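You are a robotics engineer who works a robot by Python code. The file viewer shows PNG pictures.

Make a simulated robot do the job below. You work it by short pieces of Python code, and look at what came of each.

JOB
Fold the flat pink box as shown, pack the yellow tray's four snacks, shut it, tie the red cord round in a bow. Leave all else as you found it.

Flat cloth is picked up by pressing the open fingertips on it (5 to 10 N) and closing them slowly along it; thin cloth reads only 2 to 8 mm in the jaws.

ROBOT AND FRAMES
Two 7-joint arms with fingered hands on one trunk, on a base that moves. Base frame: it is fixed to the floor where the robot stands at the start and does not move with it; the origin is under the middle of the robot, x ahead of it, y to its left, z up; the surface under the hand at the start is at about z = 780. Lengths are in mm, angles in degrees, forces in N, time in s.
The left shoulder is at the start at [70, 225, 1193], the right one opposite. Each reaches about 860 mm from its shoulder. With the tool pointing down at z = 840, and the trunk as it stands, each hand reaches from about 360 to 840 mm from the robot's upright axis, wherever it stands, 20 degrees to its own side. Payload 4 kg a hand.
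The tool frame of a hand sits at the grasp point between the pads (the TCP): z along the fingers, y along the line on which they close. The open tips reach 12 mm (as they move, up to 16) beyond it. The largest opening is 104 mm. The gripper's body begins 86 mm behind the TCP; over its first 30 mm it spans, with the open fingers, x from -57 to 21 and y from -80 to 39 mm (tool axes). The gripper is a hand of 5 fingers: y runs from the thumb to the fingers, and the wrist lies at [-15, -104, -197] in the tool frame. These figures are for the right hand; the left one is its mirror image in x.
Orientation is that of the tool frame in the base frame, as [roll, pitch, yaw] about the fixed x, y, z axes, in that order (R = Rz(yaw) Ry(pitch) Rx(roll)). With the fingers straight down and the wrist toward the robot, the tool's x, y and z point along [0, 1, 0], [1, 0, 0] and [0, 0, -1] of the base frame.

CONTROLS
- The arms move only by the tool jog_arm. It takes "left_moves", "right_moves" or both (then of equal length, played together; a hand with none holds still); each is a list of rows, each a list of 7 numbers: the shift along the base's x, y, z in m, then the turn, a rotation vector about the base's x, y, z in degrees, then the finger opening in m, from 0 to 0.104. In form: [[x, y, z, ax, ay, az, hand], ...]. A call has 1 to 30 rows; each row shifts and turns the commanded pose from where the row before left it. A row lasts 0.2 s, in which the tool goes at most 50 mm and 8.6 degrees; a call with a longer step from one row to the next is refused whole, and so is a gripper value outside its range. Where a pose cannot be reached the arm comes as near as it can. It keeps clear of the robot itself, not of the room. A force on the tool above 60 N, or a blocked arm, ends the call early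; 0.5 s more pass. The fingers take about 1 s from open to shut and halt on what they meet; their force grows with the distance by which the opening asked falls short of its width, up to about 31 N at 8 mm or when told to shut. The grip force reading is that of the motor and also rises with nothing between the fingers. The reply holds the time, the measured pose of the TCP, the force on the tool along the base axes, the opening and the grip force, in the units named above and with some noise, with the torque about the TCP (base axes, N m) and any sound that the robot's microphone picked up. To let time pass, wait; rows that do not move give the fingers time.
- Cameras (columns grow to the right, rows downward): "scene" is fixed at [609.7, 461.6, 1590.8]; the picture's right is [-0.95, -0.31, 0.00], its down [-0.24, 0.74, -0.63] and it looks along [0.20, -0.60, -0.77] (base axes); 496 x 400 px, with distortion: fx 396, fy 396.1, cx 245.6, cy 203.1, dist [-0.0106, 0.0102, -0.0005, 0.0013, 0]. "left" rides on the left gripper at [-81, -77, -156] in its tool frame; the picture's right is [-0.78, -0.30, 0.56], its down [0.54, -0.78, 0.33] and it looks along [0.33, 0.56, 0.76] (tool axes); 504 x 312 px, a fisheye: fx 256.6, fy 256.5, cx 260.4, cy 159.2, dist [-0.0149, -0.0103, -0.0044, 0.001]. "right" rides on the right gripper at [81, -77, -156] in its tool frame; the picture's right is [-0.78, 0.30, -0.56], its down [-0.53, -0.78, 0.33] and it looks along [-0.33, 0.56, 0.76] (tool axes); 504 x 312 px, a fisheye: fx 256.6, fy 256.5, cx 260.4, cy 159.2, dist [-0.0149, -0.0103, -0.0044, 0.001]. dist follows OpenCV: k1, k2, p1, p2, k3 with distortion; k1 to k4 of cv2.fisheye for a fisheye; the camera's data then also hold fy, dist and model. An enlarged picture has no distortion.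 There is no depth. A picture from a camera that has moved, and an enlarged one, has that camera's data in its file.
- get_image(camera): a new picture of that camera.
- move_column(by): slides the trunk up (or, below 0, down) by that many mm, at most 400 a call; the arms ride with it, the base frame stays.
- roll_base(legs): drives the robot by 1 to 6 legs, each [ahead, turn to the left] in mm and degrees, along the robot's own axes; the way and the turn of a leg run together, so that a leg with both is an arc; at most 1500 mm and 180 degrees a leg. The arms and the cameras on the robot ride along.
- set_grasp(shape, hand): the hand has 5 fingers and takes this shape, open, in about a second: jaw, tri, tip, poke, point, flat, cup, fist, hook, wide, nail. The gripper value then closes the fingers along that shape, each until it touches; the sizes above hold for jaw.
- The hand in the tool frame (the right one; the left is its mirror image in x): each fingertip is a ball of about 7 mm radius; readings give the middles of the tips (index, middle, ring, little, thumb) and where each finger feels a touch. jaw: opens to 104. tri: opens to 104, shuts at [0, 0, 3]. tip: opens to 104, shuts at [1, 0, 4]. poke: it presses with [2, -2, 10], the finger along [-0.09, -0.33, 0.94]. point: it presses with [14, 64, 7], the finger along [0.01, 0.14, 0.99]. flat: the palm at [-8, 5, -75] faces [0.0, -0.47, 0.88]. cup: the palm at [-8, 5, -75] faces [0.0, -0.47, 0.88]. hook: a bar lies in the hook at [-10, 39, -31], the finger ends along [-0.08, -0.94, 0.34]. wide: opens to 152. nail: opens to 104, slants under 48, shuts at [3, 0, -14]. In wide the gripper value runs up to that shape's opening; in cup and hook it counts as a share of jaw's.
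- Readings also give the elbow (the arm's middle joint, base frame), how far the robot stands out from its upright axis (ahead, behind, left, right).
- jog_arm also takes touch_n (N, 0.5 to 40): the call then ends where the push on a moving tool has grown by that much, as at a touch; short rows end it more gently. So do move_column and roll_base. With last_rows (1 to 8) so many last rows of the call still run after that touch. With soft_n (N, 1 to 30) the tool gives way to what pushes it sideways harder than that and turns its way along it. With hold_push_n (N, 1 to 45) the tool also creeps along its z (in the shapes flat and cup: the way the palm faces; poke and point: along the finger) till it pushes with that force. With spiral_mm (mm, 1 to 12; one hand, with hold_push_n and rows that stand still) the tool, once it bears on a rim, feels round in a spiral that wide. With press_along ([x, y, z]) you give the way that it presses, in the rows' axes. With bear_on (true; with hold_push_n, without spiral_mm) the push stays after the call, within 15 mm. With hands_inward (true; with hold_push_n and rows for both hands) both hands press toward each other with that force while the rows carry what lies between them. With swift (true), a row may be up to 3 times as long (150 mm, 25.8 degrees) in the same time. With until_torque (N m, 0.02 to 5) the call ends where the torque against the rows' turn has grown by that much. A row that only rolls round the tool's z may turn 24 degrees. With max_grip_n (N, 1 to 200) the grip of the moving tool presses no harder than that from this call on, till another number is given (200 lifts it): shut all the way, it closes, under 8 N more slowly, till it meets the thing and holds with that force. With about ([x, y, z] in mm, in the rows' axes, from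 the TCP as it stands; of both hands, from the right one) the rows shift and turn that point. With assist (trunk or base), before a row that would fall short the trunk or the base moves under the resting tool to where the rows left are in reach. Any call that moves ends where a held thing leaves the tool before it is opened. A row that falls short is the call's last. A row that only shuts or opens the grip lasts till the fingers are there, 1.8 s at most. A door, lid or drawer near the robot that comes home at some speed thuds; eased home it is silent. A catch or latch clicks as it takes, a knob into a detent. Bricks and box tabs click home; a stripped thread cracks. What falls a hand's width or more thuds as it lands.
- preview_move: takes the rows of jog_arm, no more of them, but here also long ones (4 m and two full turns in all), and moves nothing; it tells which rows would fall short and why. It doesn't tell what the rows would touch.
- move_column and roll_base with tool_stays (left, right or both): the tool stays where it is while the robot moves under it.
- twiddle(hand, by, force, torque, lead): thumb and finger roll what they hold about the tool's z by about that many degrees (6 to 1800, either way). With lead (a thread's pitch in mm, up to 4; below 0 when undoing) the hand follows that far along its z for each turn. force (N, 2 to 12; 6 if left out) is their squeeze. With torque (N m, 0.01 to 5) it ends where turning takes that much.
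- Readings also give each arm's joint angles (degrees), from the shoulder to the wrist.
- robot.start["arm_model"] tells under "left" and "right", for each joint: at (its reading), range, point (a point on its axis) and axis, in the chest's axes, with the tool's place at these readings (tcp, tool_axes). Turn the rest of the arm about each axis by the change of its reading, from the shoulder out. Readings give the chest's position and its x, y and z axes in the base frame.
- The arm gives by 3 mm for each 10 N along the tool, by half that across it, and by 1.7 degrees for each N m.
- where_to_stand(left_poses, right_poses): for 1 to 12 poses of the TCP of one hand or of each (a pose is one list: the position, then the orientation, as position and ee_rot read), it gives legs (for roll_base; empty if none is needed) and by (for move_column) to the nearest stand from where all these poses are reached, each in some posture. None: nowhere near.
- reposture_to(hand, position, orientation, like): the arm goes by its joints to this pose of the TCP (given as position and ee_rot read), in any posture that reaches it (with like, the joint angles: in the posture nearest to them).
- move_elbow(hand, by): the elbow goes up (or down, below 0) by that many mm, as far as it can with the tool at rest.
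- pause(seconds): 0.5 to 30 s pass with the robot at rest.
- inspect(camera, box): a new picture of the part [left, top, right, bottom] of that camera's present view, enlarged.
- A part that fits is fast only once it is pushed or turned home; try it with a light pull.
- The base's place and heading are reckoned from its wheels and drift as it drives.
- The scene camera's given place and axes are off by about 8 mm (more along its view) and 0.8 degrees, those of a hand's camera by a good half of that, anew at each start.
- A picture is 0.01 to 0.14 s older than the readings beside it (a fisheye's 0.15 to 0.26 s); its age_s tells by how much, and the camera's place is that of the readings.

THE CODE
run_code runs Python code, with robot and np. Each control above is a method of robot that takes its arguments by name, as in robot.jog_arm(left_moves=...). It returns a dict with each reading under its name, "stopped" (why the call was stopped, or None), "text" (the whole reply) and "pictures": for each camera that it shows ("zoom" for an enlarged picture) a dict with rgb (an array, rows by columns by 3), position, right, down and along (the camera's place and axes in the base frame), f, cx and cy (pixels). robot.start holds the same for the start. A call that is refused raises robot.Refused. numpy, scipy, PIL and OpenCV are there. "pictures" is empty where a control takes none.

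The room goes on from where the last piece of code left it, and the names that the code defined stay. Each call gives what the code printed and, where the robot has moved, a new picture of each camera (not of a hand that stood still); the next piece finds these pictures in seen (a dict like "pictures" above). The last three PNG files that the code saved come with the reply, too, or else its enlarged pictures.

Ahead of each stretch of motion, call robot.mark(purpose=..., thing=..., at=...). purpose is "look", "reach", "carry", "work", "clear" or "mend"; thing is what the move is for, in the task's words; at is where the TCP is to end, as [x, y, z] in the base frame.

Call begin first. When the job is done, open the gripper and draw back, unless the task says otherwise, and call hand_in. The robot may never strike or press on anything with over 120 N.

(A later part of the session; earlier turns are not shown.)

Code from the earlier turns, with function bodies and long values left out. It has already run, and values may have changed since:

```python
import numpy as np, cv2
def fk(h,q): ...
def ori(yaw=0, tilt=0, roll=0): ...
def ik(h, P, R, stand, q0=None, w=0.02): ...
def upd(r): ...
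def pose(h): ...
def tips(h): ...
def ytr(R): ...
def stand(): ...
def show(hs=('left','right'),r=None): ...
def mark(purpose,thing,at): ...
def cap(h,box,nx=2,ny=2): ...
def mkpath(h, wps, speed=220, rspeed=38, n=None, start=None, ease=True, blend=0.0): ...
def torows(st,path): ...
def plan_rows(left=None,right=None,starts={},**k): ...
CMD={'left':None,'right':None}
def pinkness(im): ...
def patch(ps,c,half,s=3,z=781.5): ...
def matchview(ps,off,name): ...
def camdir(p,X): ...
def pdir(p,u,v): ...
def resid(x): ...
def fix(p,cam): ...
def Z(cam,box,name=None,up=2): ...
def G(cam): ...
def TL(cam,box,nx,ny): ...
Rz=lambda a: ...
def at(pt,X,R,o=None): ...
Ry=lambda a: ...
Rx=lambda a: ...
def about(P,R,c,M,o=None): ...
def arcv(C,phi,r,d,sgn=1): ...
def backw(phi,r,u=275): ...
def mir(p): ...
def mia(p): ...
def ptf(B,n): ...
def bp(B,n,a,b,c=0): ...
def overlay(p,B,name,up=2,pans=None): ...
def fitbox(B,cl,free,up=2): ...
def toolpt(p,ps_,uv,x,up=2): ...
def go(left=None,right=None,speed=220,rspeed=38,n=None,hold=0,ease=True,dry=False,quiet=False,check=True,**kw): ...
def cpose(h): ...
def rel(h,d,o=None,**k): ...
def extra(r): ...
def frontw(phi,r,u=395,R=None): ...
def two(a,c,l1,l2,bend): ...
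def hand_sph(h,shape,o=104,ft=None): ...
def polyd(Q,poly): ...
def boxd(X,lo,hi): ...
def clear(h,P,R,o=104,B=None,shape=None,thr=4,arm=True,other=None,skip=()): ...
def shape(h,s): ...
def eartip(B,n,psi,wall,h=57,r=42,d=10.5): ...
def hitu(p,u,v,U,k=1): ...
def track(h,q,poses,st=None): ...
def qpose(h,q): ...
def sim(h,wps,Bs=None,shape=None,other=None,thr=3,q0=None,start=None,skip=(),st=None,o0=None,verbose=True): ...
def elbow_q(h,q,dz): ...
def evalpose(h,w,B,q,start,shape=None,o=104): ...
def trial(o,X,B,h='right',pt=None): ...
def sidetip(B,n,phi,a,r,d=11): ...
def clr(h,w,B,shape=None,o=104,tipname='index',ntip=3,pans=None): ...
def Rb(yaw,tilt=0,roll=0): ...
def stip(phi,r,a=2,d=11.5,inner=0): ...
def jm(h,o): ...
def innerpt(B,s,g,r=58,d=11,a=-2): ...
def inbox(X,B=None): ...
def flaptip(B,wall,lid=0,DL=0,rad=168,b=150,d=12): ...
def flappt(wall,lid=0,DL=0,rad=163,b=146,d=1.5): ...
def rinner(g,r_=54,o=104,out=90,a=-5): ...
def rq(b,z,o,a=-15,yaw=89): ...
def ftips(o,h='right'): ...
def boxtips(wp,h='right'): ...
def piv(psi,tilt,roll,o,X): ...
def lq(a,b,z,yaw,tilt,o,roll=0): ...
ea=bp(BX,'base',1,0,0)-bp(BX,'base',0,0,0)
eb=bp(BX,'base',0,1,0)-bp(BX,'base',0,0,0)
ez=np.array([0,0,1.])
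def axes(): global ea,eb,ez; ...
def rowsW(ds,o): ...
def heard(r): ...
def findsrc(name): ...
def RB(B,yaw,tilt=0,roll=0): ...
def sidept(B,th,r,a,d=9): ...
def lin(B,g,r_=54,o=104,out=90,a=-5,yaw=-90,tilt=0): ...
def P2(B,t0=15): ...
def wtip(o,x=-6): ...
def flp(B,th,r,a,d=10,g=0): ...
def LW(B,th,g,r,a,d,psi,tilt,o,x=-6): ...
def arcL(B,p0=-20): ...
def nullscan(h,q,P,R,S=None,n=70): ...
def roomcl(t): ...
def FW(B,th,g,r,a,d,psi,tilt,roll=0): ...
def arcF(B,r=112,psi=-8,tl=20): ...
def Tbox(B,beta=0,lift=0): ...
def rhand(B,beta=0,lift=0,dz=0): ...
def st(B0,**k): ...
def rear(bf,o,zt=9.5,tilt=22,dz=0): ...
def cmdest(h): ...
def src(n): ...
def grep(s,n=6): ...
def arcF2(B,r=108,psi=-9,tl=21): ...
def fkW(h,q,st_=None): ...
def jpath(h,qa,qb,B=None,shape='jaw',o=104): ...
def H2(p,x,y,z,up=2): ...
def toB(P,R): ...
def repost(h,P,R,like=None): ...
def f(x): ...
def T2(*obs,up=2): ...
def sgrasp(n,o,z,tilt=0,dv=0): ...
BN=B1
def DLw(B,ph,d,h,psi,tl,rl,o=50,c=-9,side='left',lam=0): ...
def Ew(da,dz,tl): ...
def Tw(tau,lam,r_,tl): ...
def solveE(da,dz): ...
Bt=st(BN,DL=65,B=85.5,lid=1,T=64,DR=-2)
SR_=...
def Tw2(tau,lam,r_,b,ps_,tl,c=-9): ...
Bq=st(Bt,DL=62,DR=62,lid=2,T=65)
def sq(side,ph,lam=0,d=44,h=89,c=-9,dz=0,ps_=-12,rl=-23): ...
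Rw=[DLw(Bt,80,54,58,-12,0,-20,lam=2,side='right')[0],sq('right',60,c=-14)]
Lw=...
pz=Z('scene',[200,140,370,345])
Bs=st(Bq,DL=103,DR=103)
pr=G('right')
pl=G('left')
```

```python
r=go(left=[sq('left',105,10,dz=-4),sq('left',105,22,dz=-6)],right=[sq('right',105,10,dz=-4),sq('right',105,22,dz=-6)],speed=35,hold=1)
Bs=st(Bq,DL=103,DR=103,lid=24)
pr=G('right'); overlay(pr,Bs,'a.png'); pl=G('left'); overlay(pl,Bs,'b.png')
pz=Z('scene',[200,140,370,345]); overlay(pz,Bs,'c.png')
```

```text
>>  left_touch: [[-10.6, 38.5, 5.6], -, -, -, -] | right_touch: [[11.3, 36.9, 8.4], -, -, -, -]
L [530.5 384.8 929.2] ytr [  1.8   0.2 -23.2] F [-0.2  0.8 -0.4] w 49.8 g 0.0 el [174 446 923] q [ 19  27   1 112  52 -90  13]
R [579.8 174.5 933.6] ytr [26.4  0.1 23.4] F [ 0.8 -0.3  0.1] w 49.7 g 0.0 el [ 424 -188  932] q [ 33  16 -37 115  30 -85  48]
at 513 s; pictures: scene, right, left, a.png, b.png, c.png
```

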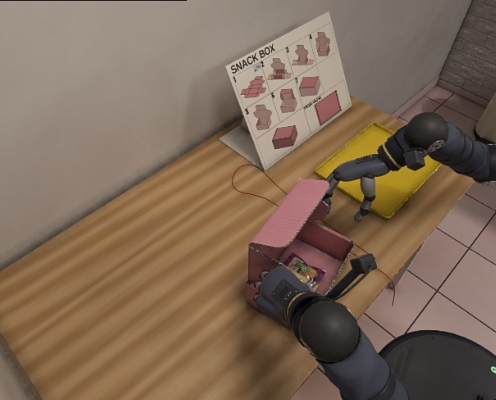

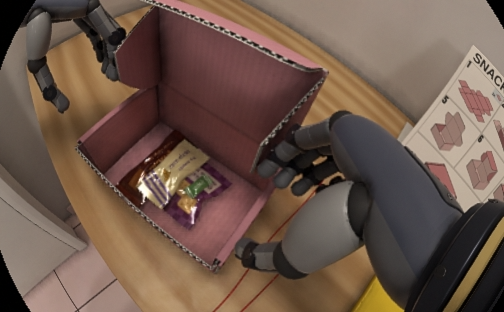

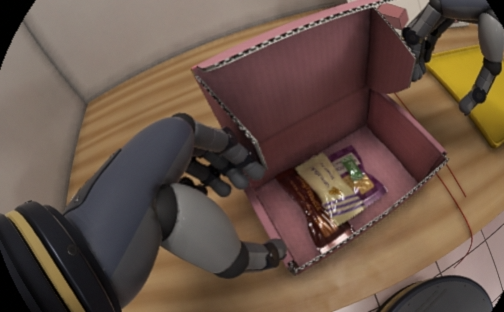

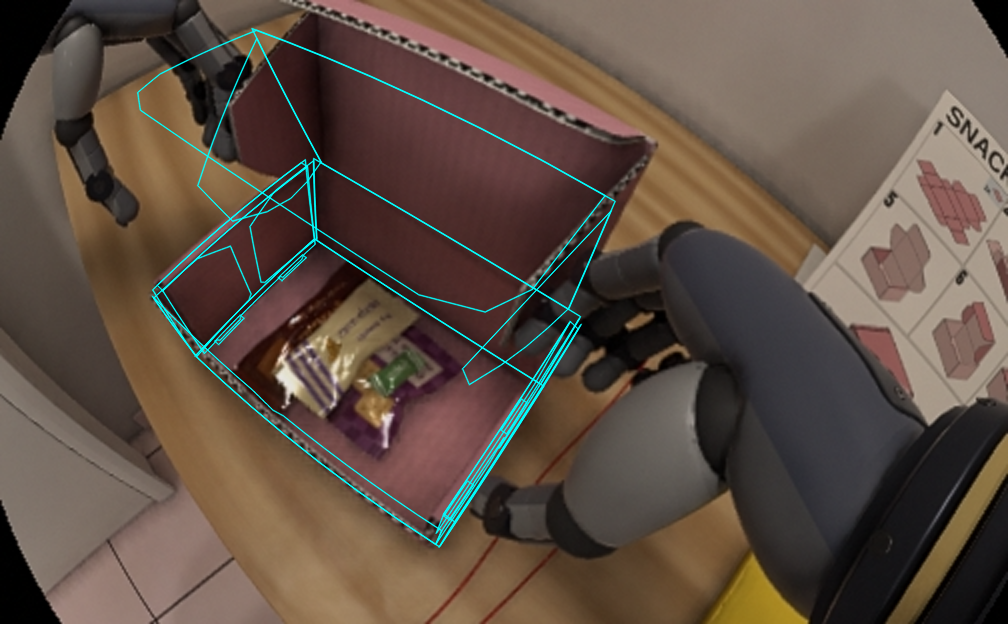

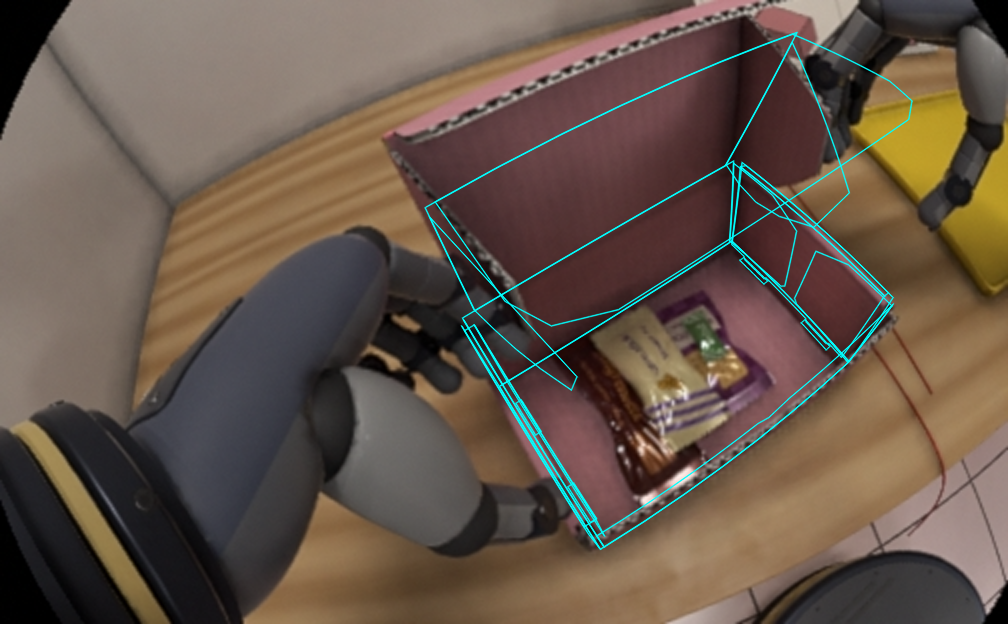

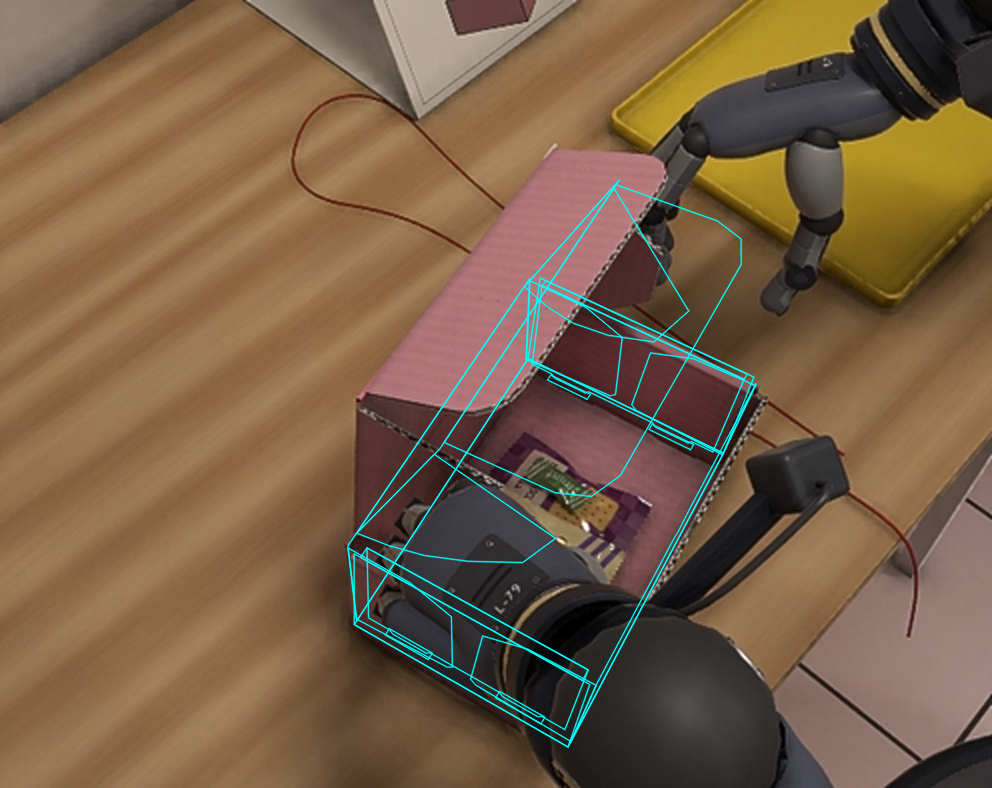

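```python
Bn=st(Bq,DL=100,DR=100,lid=5,T=60)
fitbox(Bn,[(pz,(766,398),'F',(-150.5,-105.3)),(pz,(555,147),'lid',(281.5,-97)),(pz,(360,396),'lid',(281.5,97)),(pz,(352,548),'B',(150.5,105.3)),
 (pr,(433,540),'F',(-150.5,-105.3)),(pr,(155,290),'F',(-150.5,105.3)),(pr,(656,146),'lid',(281.5,-97)),(pr,(228,104),'DL',(248,172)),(pr,(518,290),'DR',(248,-172)),
 (pl,(588,546),'F',(-150.5,105.3)),(pl,(895,318),'F',(-150.5,-105.3)),(pl,(386,136),'lid',(281.5,97)),(pl,(822,122),'DR',(248,-172)),(pl,(520,277),'DL',(248,172))],['x','y','yaw','F','B','lid','DL','DR'])
BN=st(BN,x=Bn['x'],y=Bn['y'],yaw=Bn['yaw'],F=Bn['F'],B=Bn['B']); BX=BN; axes()
Bq=st(BN,DL=58,DR=58,lid=2,T=60)
def rg(lam,o,ps_=84,tl=52,rl=15,b=-60,c=-9,tau=85,r_=9):
    Bs=st(Bq,lid=2+lam,T=tau,DL=100,DR=100)
    w=at(ftips(o)[1],bp(Bs,'T',281.5+r_,b,c),RB(BN,ps_,tl,rl),o); return w,Bs
def inpan(X,B,n): R_,t_=ptf(B,n); return np.round((np.array(X)-t_)@R_,1)
for lam,rl in((0,15),(20,8),(40,0),(55,-8)):
    w,Bs=rg(lam,54,rl=rl); T=w[0]+ftips(54)@w[1].T
    print(lam,'thumb on DR (h,d,c)',inpan(T[4],Bs,'DR')*[1,-1,1]-[150.5,97,0],'index on T',inpan(T[0],Bs,'T')-[281.5,0,0],'ring on lid',inpan(T[2],Bs,'lid')-[281.5,0,0],'little',inpan(T[3],Bs,'lid')-[281.5,0,0])
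    sim('right',[w],[Bs],'jaw',thr=3,start=(w[0]+[0,0,.5],w[1]),q0=ik('right',w[0],w[1],stand(),[45,20,-45,90,80,-60,-30],w=0.004)[0])
```

```text
{'x': 559.4, 'y': 283.6, 'yaw': 11.8, 'F': 102.6, 'B': 72.0, 'lid': 15.9, 'DL': 102.6, 'DR': 101.0} res [2.1 1.7 2.3 0.  3.2 3.3 0.5 2.  2.6 3.7 1.  1.3 3.1 1.7]
0 thumb on DR (h,d,c) [85.9 21.5 -7.7] index on T [ 25.8 -58.3  -7.2] ring on lid [ 13.2 -64.3  -8.4] little [ 22.2 -78.8 -21.9]
  0 [679 225 979] q [ 43  11 -25  65 108 -64 -62] el [ 463 -152  968]  thumb-DR -3, index-T -3, middle-T -1
20 thumb on DR (h,d,c) [ 91.   33.2 -10.4] index on T [ 25.8 -58.2 -11.1] ring on lid [  9.4 -64.3  -8.8] little [ 15.3 -78.7 -23.9]
  0 [634 215 979] q [ 35  15 -26  81 106 -59 -61] el [ 435 -183  942]  thumb-DR 0, index-T 1, middle-T -1
40 thumb on DR (h,d,c) [ 98.2  42.5 -12.8] index on T [ 25.  -58.2 -14.5] ring on lid [  6.  -64.3  -8.3] little [  8.7 -78.5 -24.4]
  0 [591 206 963] q [ 25  14 -21  92  99 -61 -66] el [ 390 -188  910]  ring-lid 1, thumb-DR 3, middle-T -1, ring-T 1
55 thumb on DR (h,d,c) [103.4  46.9 -14.4] index on T [ 24.2 -58.2 -16.4] ring on lid [  4.  -64.2  -7.8] little [  5.  -78.3 -24.2]
  0 [565 200 941] q [ 20  16 -23  97 100 -57 -75] el [ 366 -210  900]  ring-lid -1, middle-T -1, ring-T -0
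at 513 s; pictures: none, as the robot has not moved
```

```python
Bn=st(Bq,x=582,y=288,yaw=13.5,F=84.5,B=86,DL=100,DR=100,lid=5,T=60)
fitbox(Bn,[(pz,(766,398),'F',(-150.5,-105.3)),(pz,(555,147),'lid',(281.5,-97)),(pz,(360,396),'lid',(281.5,97)),(pz,(352,548),'B',(150.5,105.3)),
 (pr,(433,540),'F',(-150.5,-105.3)),(pr,(155,290),'F',(-150.5,105.3)),(pr,(656,146),'lid',(281.5,-97)),(pr,(228,104),'DL',(248,172)),(pr,(518,290),'DR',(248,-172)),
 (pl,(588,546),'F',(-150.5,105.3)),(pl,(895,318),'F',(-150.5,-105.3)),(pl,(386,136),'lid',(281.5,97)),(pl,(822,122),'DR',(248,-172)),(pl,(520,277),'DL',(248,172))],['x','y','yaw','lid','DL','DR'])
BN=st(BN,x=Bn['x'],y=Bn['y'],yaw=Bn['yaw'],F=84.5,B=86,lid=1); BX=BN; axes()
Bq=st(BN,DL=58,DR=58,lid=2,T=60)
for ps_,tl,rl,o in((72,50,14,56),(66,48,10,56),(60,46,8,58)):
  print('---',ps_,tl,rl,o)
  for lam,drl in((0,0),(20,-4),(40,-10),(55,-16)):
    w,Bs=rg(lam,o,ps_,tl,rl+drl); T=w[0]+ftips(o)@w[1].T
    print(lam,'thumb(h,d,c)',inpan(T[4],Bs,'DR')*[1,-1,1]-[150.5,97,0],'index on T',inpan(T[0],Bs,'T')-[281.5,0,0],'ring on lid',inpan(T[2],Bs,'lid')-[281.5,0,0])
    if lam in(0,55): sim('right',[w],[Bs],'jaw',thr=3,start=(w[0]+[0,0,.5],w[1]),q0=ik('right',w[0],w[1],stand(),[45,20,-45,90,80,-60,-30],w=0.004)[0])
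```

```text
{'x': 583.5, 'y': 289.3, 'yaw': 12.2, 'lid': 4.9, 'DL': 103.4, 'DR': 100.5} res [2.4 3.1 0.6 5.  3.5 5.3 2.5 2.1 2.5 2.3 1.9 1.3 3.1 1.9]
--- 72 50 14 56
0 thumb(h,d,c) [90.3 42.6 -7.7] index on T [ 25.1 -54.9 -11.2] ring on lid [  9.4 -67.6  -7.5]
  0 [646 222 986] q [ 34  18 -29  88  97 -45 -45] el [ 430 -200  940]  thumb-DR -3, index-T 1, middle-T -1, ring-T 2
20 thumb(h,d,c) [102.9  54.7 -11. ] index on T [ 23.9 -54.8 -15.5] ring on lid [  5.2 -67.7  -6.9]
40 thumb(h,d,c) [116.9  61.5 -13.8] index on T [ 21.9 -54.8 -18.8] ring on lid [  1.8 -67.6  -5.4]
55 thumb(h,d,c) [126.9  63.3 -15.9] index on T [ 20.3 -54.7 -20.6] ring on lid [ -0.1 -67.5  -4.2]
  0 [540 197 919] q [  9  16 -23 108  84 -46 -61] el [ 310 -221  881]  ring-lid -6, middle-T -1, ring-T -3
--- 66 48 10 56
0 thumb(h,d,c) [90.4 43.8 -7.1] index on T [ 24.5 -53.2 -10.1] ring on lid [ 10.7 -69.2  -6.7]
  0 [645 223 986] q [ 32  19 -31  95  85 -40 -36] el [ 423 -208  936]  thumb-DR -3, index-T 0, middle-T -1, ring-T 3
20 thumb(h,d,c) [103.6  55.8 -10.6] index on T [ 23.6 -53.1 -14.2] ring on lid [  6.7 -69.1  -6.4]
40 thumb(h,d,c) [118.3  62.1 -13.9] index on T [ 22.  -53.1 -17.5] ring on lid [  3.5 -69.   -5.4]
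55 thumb(h,d,c) [128.9  63.3 -16.4] index on T [ 20.7 -53.1 -19.3] ring on lid [  1.5 -68.8  -4.5]
  0 [539 197 920] q [  6  16 -25 113  71 -41 -54] el [ 296 -225  878]  ring-lid -5, middle-T -1, ring-T -3
--- 60 46 8 58
0 thumb(h,d,c) [89.9 47.4 -7.2] index on T [ 23.8 -51.6  -9.6] ring on lid [ 11.3 -70.6  -5.7]
  0 [643 223 985] q [ 29  17 -28 100  68 -41 -26] el [ 406 -198  922]  thumb-DR -3, index-T -0, middle-T -1, ring-T 2
20 thumb(h,d,c) [104.5  59.4 -11.1] index on T [ 23.  -51.5 -13.5] ring on lid [  7.7 -70.5  -5.7]
40 thumb(h,d,c) [120.8  65.2 -14.8] index on T [ 21.7 -51.5 -16.5] ring on lid [  4.7 -70.3  -5. ]
55 thumb(h,d,c) [132.4  65.6 -17.6] index on T [ 20.5 -51.6 -18.3] ring on lid [  2.8 -70.1  -4.3]
  0 [537 197 920] q [  4  15 -26 118  55 -38 -43] el [ 280 -222  874]  ring-lid -4, middle-T -1, ring-T -3
at 513 s; pictures: none, as the robot has not moved
```

```python
def rg2(lam,tl,o=67,ps_=84,rl=15,b=-60,up=6.5):
    Bs=st(Bq,lid=2+lam,T=(86 if lam<10 else 62),DL=100,DR=(100 if tl>55 else 58))
    gp=np.array([-2.5,7+o/2,4.]); X=bp(Bs,'lid',281.5,b,0)+up*ez
    return at(gp,X,RB(BN,ps_,tl,rl),o),Bs
for lam,tl in((0,48),(0,60),(12,60),(25,60),(38,60),(50,58)):
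    w,Bs=rg2(lam,tl); T=w[0]+ftips(67)@w[1].T
    print(lam,tl,'thumb(h,d,c)',inpan(T[4],Bs,'DR')*[1,-1,1]-[150.5,97,0],inbox(T[4]),'index on T',inpan(T[0],Bs,'T')-[281.5,0,0],'middle on lid',inpan(T[1],Bs,'lid')-[281.5,0,0])
PR,RR=pose('right')
ra=sq('right',75,3,d=66,h=70,c=-11); rb=(ra[0]-36*eb+14*ez,RB(BN,22,6,20),56)
w0=rg2(0,48,up=20)[0]; rc=(w0[0]-62*eb-6*ea+6*ez,RB(BN,74,42,15),67)
Wr=[ra,rb,rc,w0,rg2(0,48)[0],rg2(0,60)[0],rg2(25,60)[0],rg2(50,58)[0]]
Br=[None,Bq,Bq,Bq,rg2(0,48)[1],rg2(0,60)[1],rg2(25,60)[1],rg2(50,58)[1]]
sim('right',Wr,Br,'jaw',thr=4)
```

```text
0 48 thumb(h,d,c) [79.5 27.5 -2.6] [  54.2 -113.8  163. ] index on T [  9.  -59.1  -7.8] middle on lid [  4.6 -60.9  -8. ]
0 60 thumb(h,d,c) [69.4 21.9 -6.8] [ 53.  -99.9 153. ] index on T [  9.  -59.1  -7.8] middle on lid [  4.6 -60.9  -8. ]
12 60 thumb(h,d,c) [75.5 34.  -9. ] [ 25.6 -99.9 151.1] index on T [ 10.5 -59.1  -5.8] middle on lid [  2.8 -60.9  -8.8]
25 60 thumb(h,d,c) [ 84.8  45.4 -11. ] [ -2.8 -99.9 142.7] index on T [  8.9 -59.1  -8. ] middle on lid [  0.8 -60.9  -9.2]
38 60 thumb(h,d,c) [ 96.5  54.5 -12.6] [-28.6 -99.9 128.1] index on T [  6.9 -59.1  -9.8] middle on lid [ -1.3 -60.9  -9.1]
50 58 thumb(h,d,c) [109.8  58.8 -15.8] [ -48.8 -102.4  111.2] index on T [  4.7 -59.1 -11. ] middle on lid [ -3.2 -60.9  -8.7]
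  0 [594 150 936] q [ 32  19 -34 116  31 -86  47] el [ 423 -205  935]  
  1 [602 115 950] q [ 31  26 -31 119  39 -81  37] el [ 422 -246  945]  
  2 [673 154 997] q [ 38  22 -22  85  96 -63 -41] el [ 449 -216  960]  
  3 [666 216 991] q [ 42  12 -23  71 102 -67 -54] el [ 462 -156  967]  thumb-DR -7
  4 [666 216 977] q [ 42  11 -23  69 102 -67 -56] el [ 458 -155  963]  middle-lid -1, thumb-DR -7, index-T -2, middle-T 1
  5 [664 222 972] q [ 36   7 -17  68 109 -65 -67] el [ 431 -140  939]  middle-lid -1, thumb-DR -3, index-T -2, middle-T 1
  6 [609 211 962] q [ 26  10 -18  82 107 -61 -62] el [ 389 -167  908]  middle-lid -1, thumb-DR 1, index-T -2, middle-T 1
  7 [565 200 929] q [ 18  12 -19  90 105 -60 -63] el [ 351 -188  891]  middle-lid -2, index-T 1, middle-T 2
at 513 s; pictures: none, as the robot has not moved
```

```python
w0=rg2(0,42,up=19)[0]; rc=(w0[0]-62*eb-6*ea+6*ez,RB(BN,72,36,15),67)
la_=sq('left',75,3,d=66,h=70,c=-11); lb_=sq('left',58,0,d=42,h=84,c=-13)
mark('mend','lid, to tip it with the flaps in',rg2(0,60)[0][0])
r=go(left=[la_,lb_],right=[ra,rb],speed=60,quiet=True)
r=go(right=[rc,w0],speed=110,rspeed=36)
pr=G('right'); overlay(pr,Bq,'a.png'); pl=G('left'); overlay(pl,Bq,'b.png')
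pz=Z('scene',[240,130,370,260]); overlay(pz,Bq,'c.png',pans=['lid','T','DR'])
```

```text
>>  right_touch: [-, -, -, -, [4.2, -37.5, 7.1]]
R [666.  213.6 993.5] ytr [96.5 42.2 15.1] F [1.2 0.3 0.5] w 65.7 g 0.2 el [ 474 -152  979] q [ 46  12 -25  71  98 -70 -50]
at 517 s; pictures: scene, right, left, a.png, b.png, c.png
```

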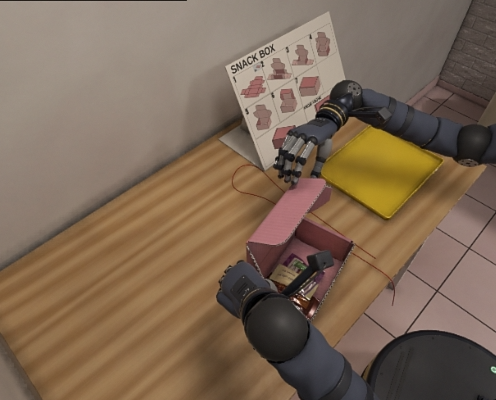

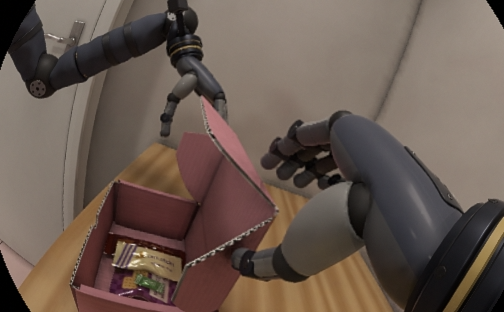

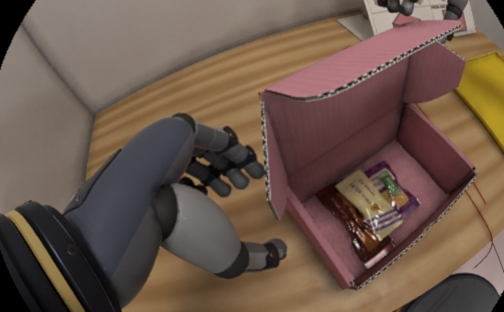

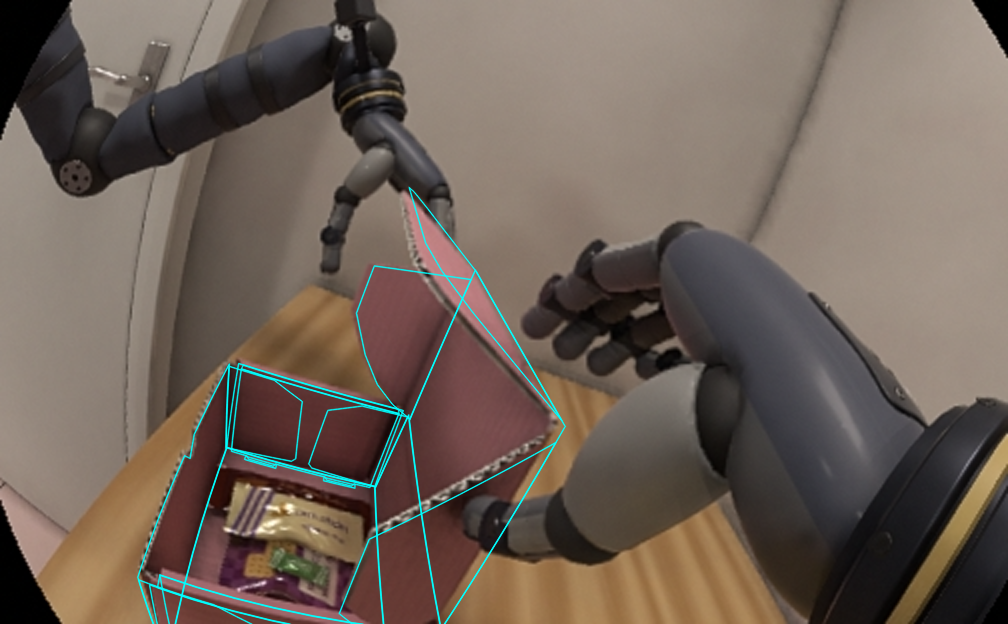

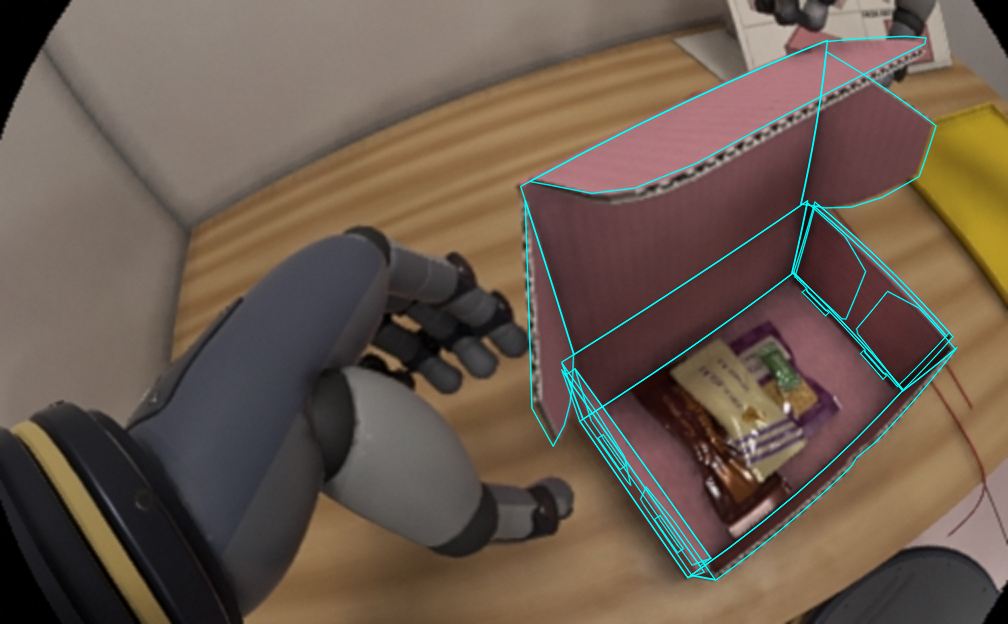

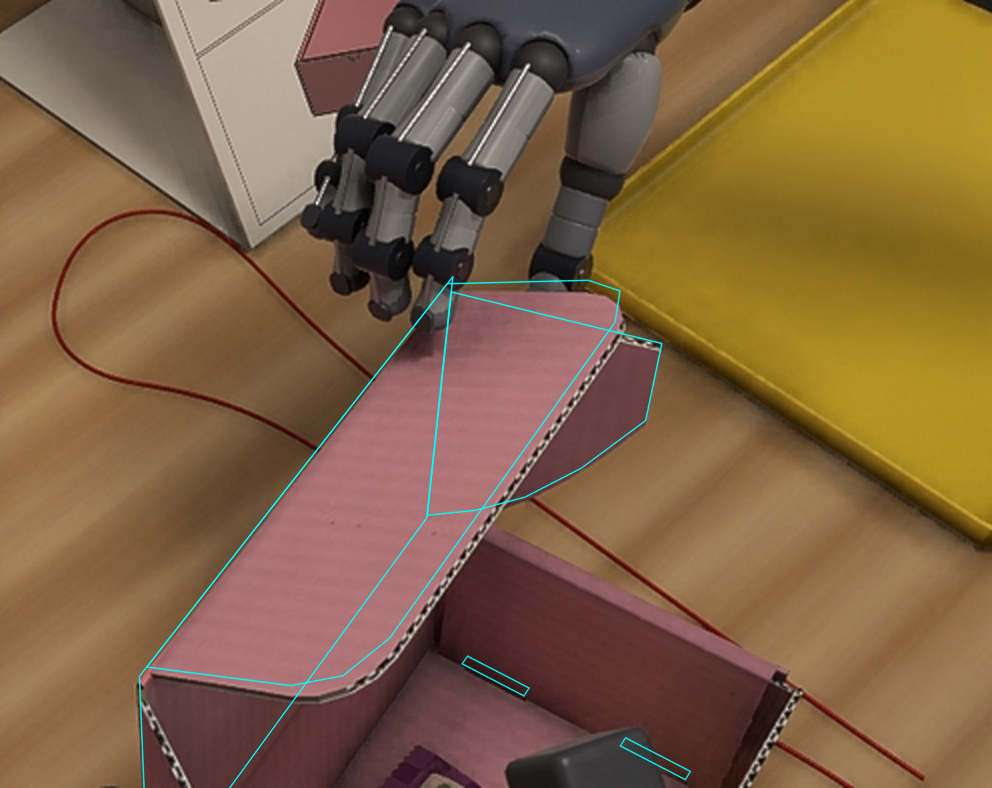

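```python
mark('work','dust flaps and lid',rg2(50,58)[0][0])
r=go(right=[rg2(1.5,42,up=3)[0]],speed=25,touch_n=5)
print(inbox(np.array(tips('right'))))
wq=rg2(2,60,up=3.5)[0]
r=go(right=[rg2(2,51,up=3.5)[0],wq],left=[sq('left',82,1,d=42,h=84),sq('left',102,2,d=42,h=84)],speed=30,rspeed=14,hold=1)
Bs=st(Bq,DL=102,DR=100,lid=4,T=80)
print(inbox(np.array(tips('right'))))
pr=G('right'); overlay(pr,Bs,'a.png'); pl=G('left'); overlay(pl,Bs,'b.png')
```

```text
>>  right_touch: [[6.9, 38.8, 7.2], -, -, -, [4.6, -38.1, 7.6]]
R [662.8 213.  979.8] ytr [96.4 42.5 15.1] F [ 1.6 -0.6  2.4] w 66.2 g 0.0 el [ 470 -156  974] q [ 44  12 -25  70  98 -69 -52]
[[  65.9  -57.5  222.5]
 [  81.3  -60.9  217.4]
 [  96.6  -64.9  215.5]
 [ 115.   -73.3  222.6]
 [  50.3 -118.4  167.2]]
  >>  left_touch: [[-9.7, 38.5, 5.5], -, -, -, -] | right_touch: [[6.9, 34.4, 7.8], -, -, -, [-0.2, -38.5, 9.2]]
L [562.6 398.8 950.4] ytr [  0.5   0.  -23.1] F [-0.6  2.6  0. ] w 49.9 g 0.1 el [210 456 941] q [ 27  27  -2 105  54 -91  11]
R [658.7 220.3 972.1] ytr [96.5 60.1 15.2] F [ 0.4 -3.   2.8] w 69.6 g 4.1 el [ 430 -140  936] q [ 35   7 -16  69 108 -66 -66]
[[ 63.8 -60.  222.4]
 [ 80.2 -61.9 218. ]
 [ 95.2 -66.4 215.3]
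 [112.6 -77.9 219.9]
 [ 45.8 -98.7 153. ]]
at 521 s; pictures: scene, right, left, a.png, b.png
```

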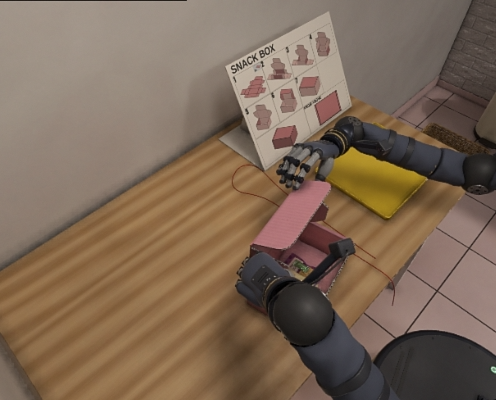

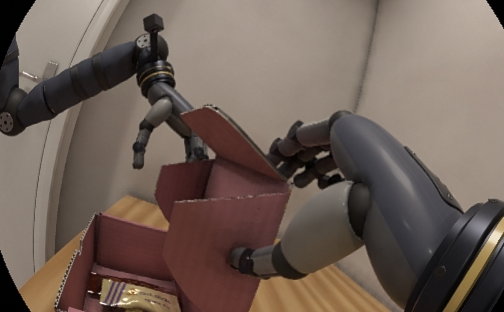

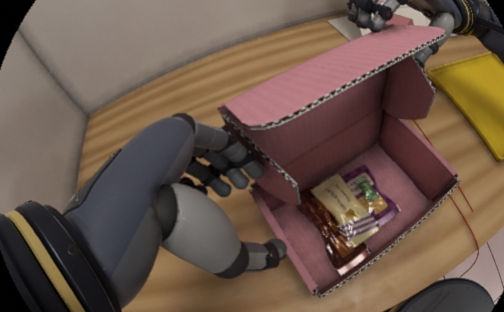

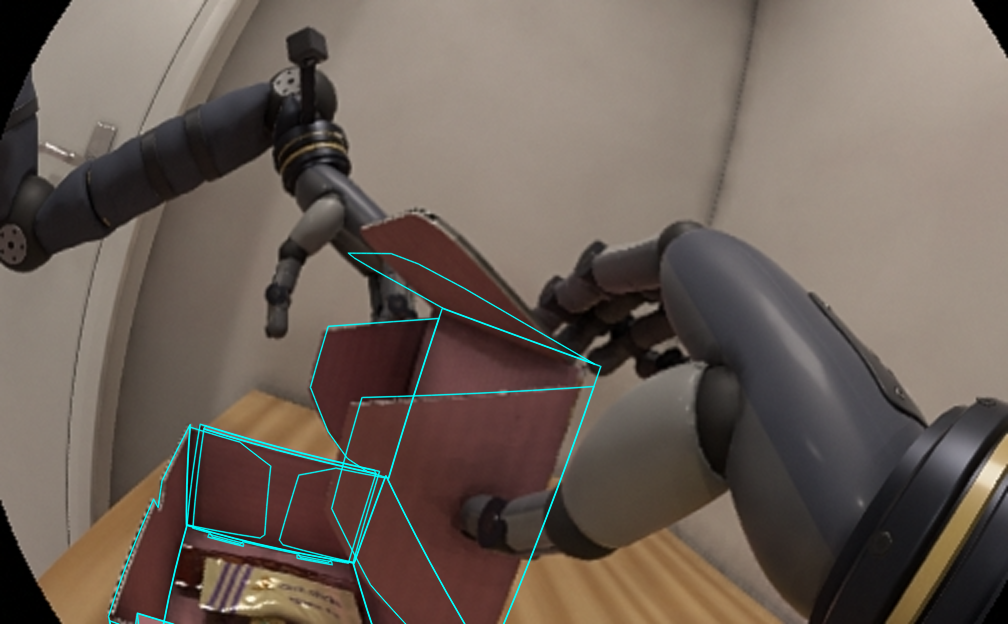

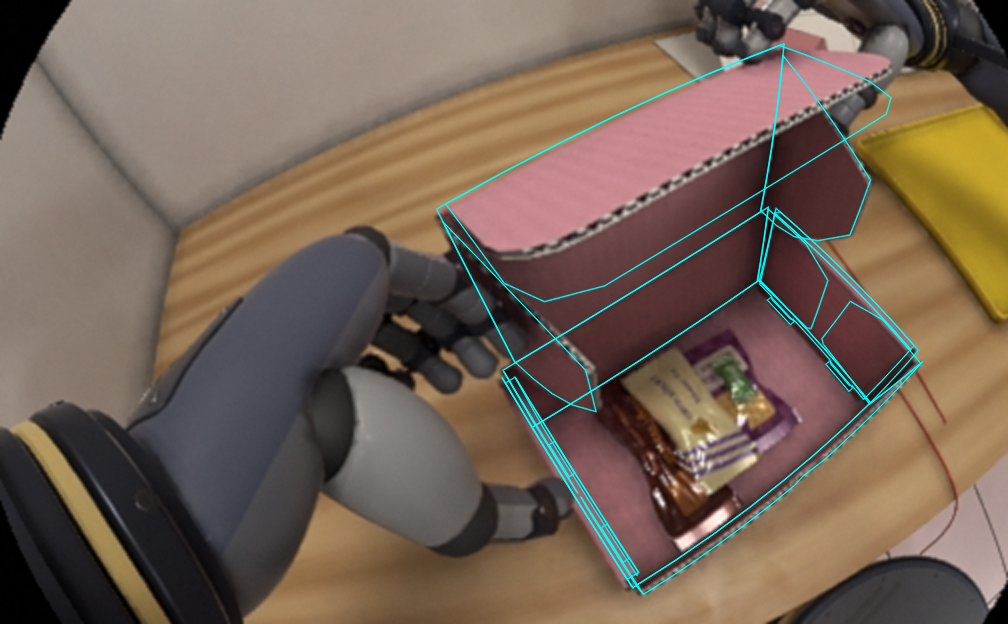

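```python
def Lq(lam): return sq('left',101,lam,d=42,h=84)
r=go(right=[rg2(l,60,up=3.5)[0] for l in(12,24,32)],left=[Lq(l) for l in(10,21,29)],speed=35,hold=1)
Bs=st(Bq,DL=101,DR=96,lid=32,T=64)
print(inbox(np.array(tips('right'))))
pr=G('right'); overlay(pr,Bs,'a.png'); pl=G('left'); overlay(pl,Bs,'b.png')
pz=Z('scene',[200,140,370,345]); overlay(pz,Bs,'c.png')
```

```text
>>  left_touch: [[-14.2, 41.5, -9.2], -, -, -, -] | right_touch: [[5.6, 39.1, 6.8], -, -, -, [-0.1, -38.7, 8.2]]
L [528.5 389.9 921.1] ytr [  0.4   0.3 -23.2] F [-0.8  1.9  0.5] w 49.7 g 0.1 el [166 445 922] q [ 18  27   2 111  54 -89  10]
R [593.3 206.7 954.9] ytr [96.6 60.4 15. ] F [ 0.2 -2.   6. ] w 66.7 g 1.0 el [ 383 -189  907] q [ 24  13 -22  85 111 -58 -64]
[[  -3.1  -59.5  208.3]
 [  12.9  -63.2  199.7]
 [  26.9  -69.6  191.8]
 [  44.4  -82.   195.8]
 [ -18.6 -100.5  135.3]]
at 524 s; pictures: scene, right, left, a.png, b.png, c.png
```

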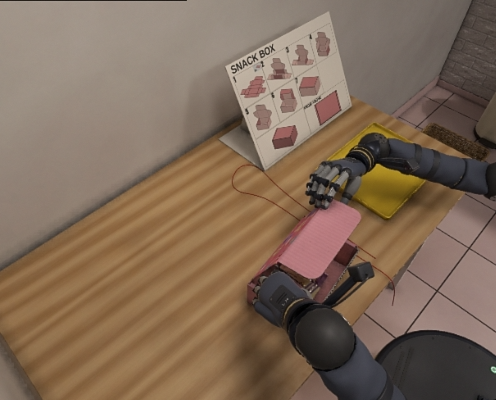

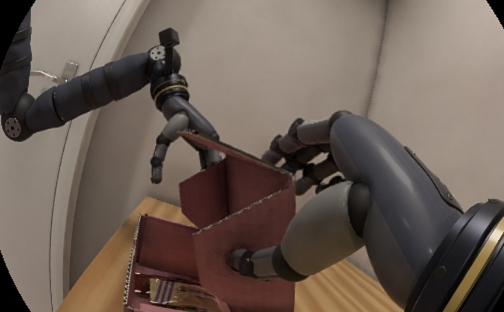

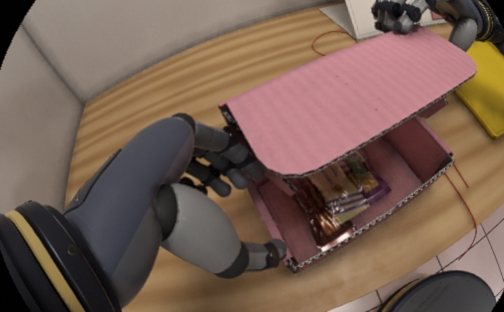

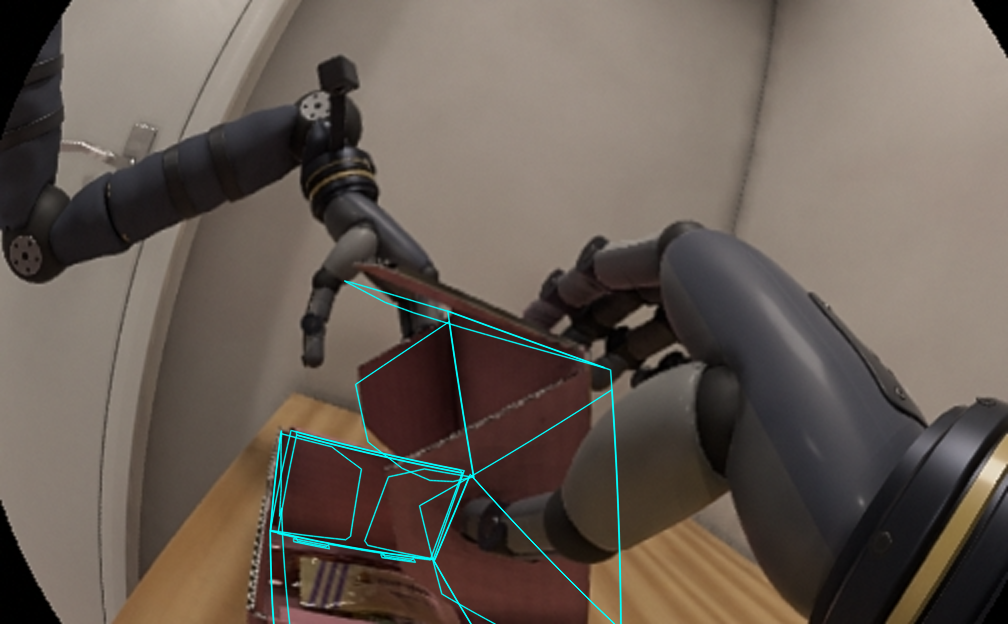

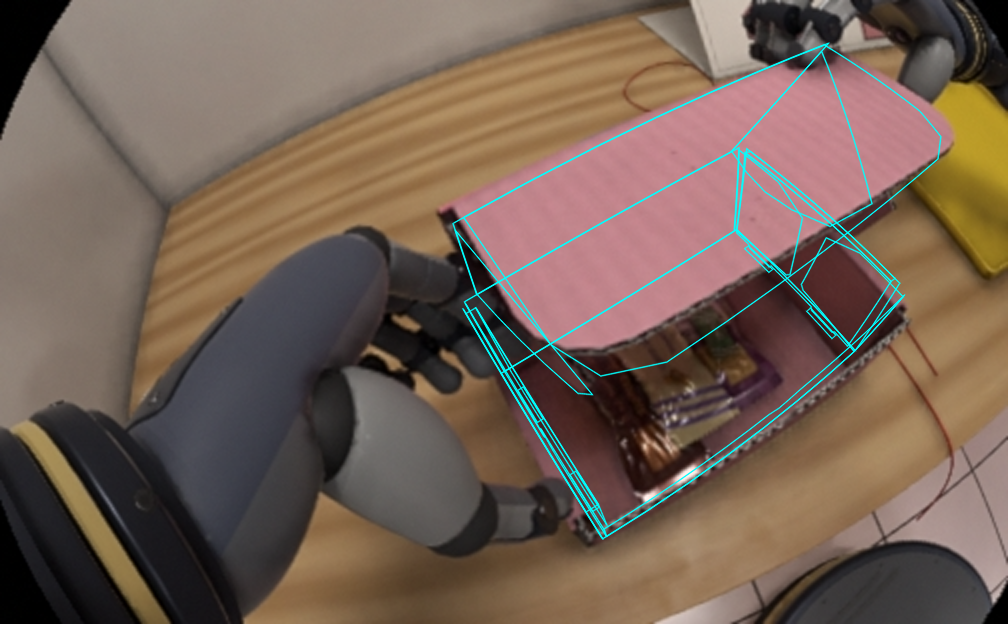

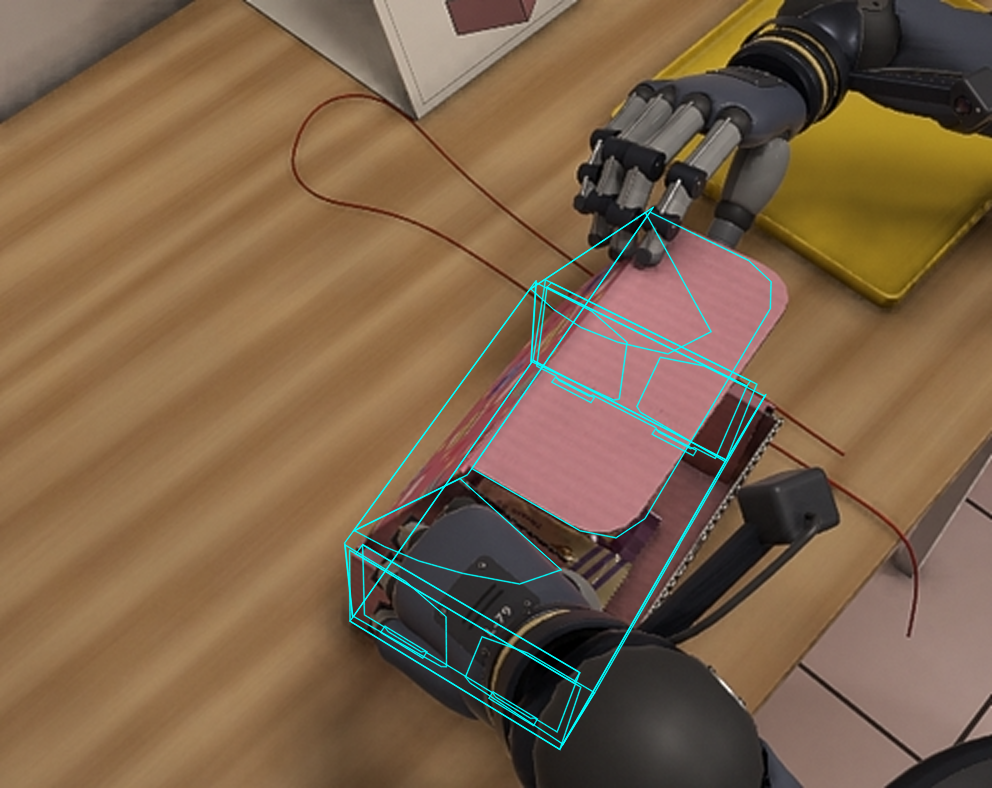

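```python
z1=Z('right',[150,190,300,312],'a.png')
z2=Z('left',[205,90,325,220],'b.png')
z3=Z('left',[390,60,490,170],'c.png')
Bn=st(Bq,lid=28,DL=101,DR=98,T=60)
fitbox(Bn,[(pz,(783,419),'F',(-150.5,-105.3)),(pz,(650,211),'lid',(281.5,-97)),(pz,(462,470),'lid',(281.5,97)),(pz,(354,548),'B',(150.5,105.3)),(pz,(567,748),'base',(-67.5,108)),
 (pr,(281,431),'F',(-150.5,105.3)),(pr,(590,362),'lid',(281.5,-97)),(pr,(360,368),'DL',(248,172)),(pr,(386,468),'DR',(248,-172)),
 (pl,(588,546),'F',(-150.5,105.3)),(pl,(908,320),'F',(-150.5,-105.3)),(pl,(438,211),'lid',(281.5,97))],['x','y','yaw','lid','DL','DR'])
```

```text
{'x': 574.4, 'y': 291.2, 'yaw': 9.4, 'lid': 28.2, 'DL': 104.0, 'DR': 100.0} res [2.7 5.6 2.3 2.5 8.9 4.9 4.  3.1 3.5 2.6 3.3 0.6]
at 524 s; pictures: a.png, b.png, c.png
```

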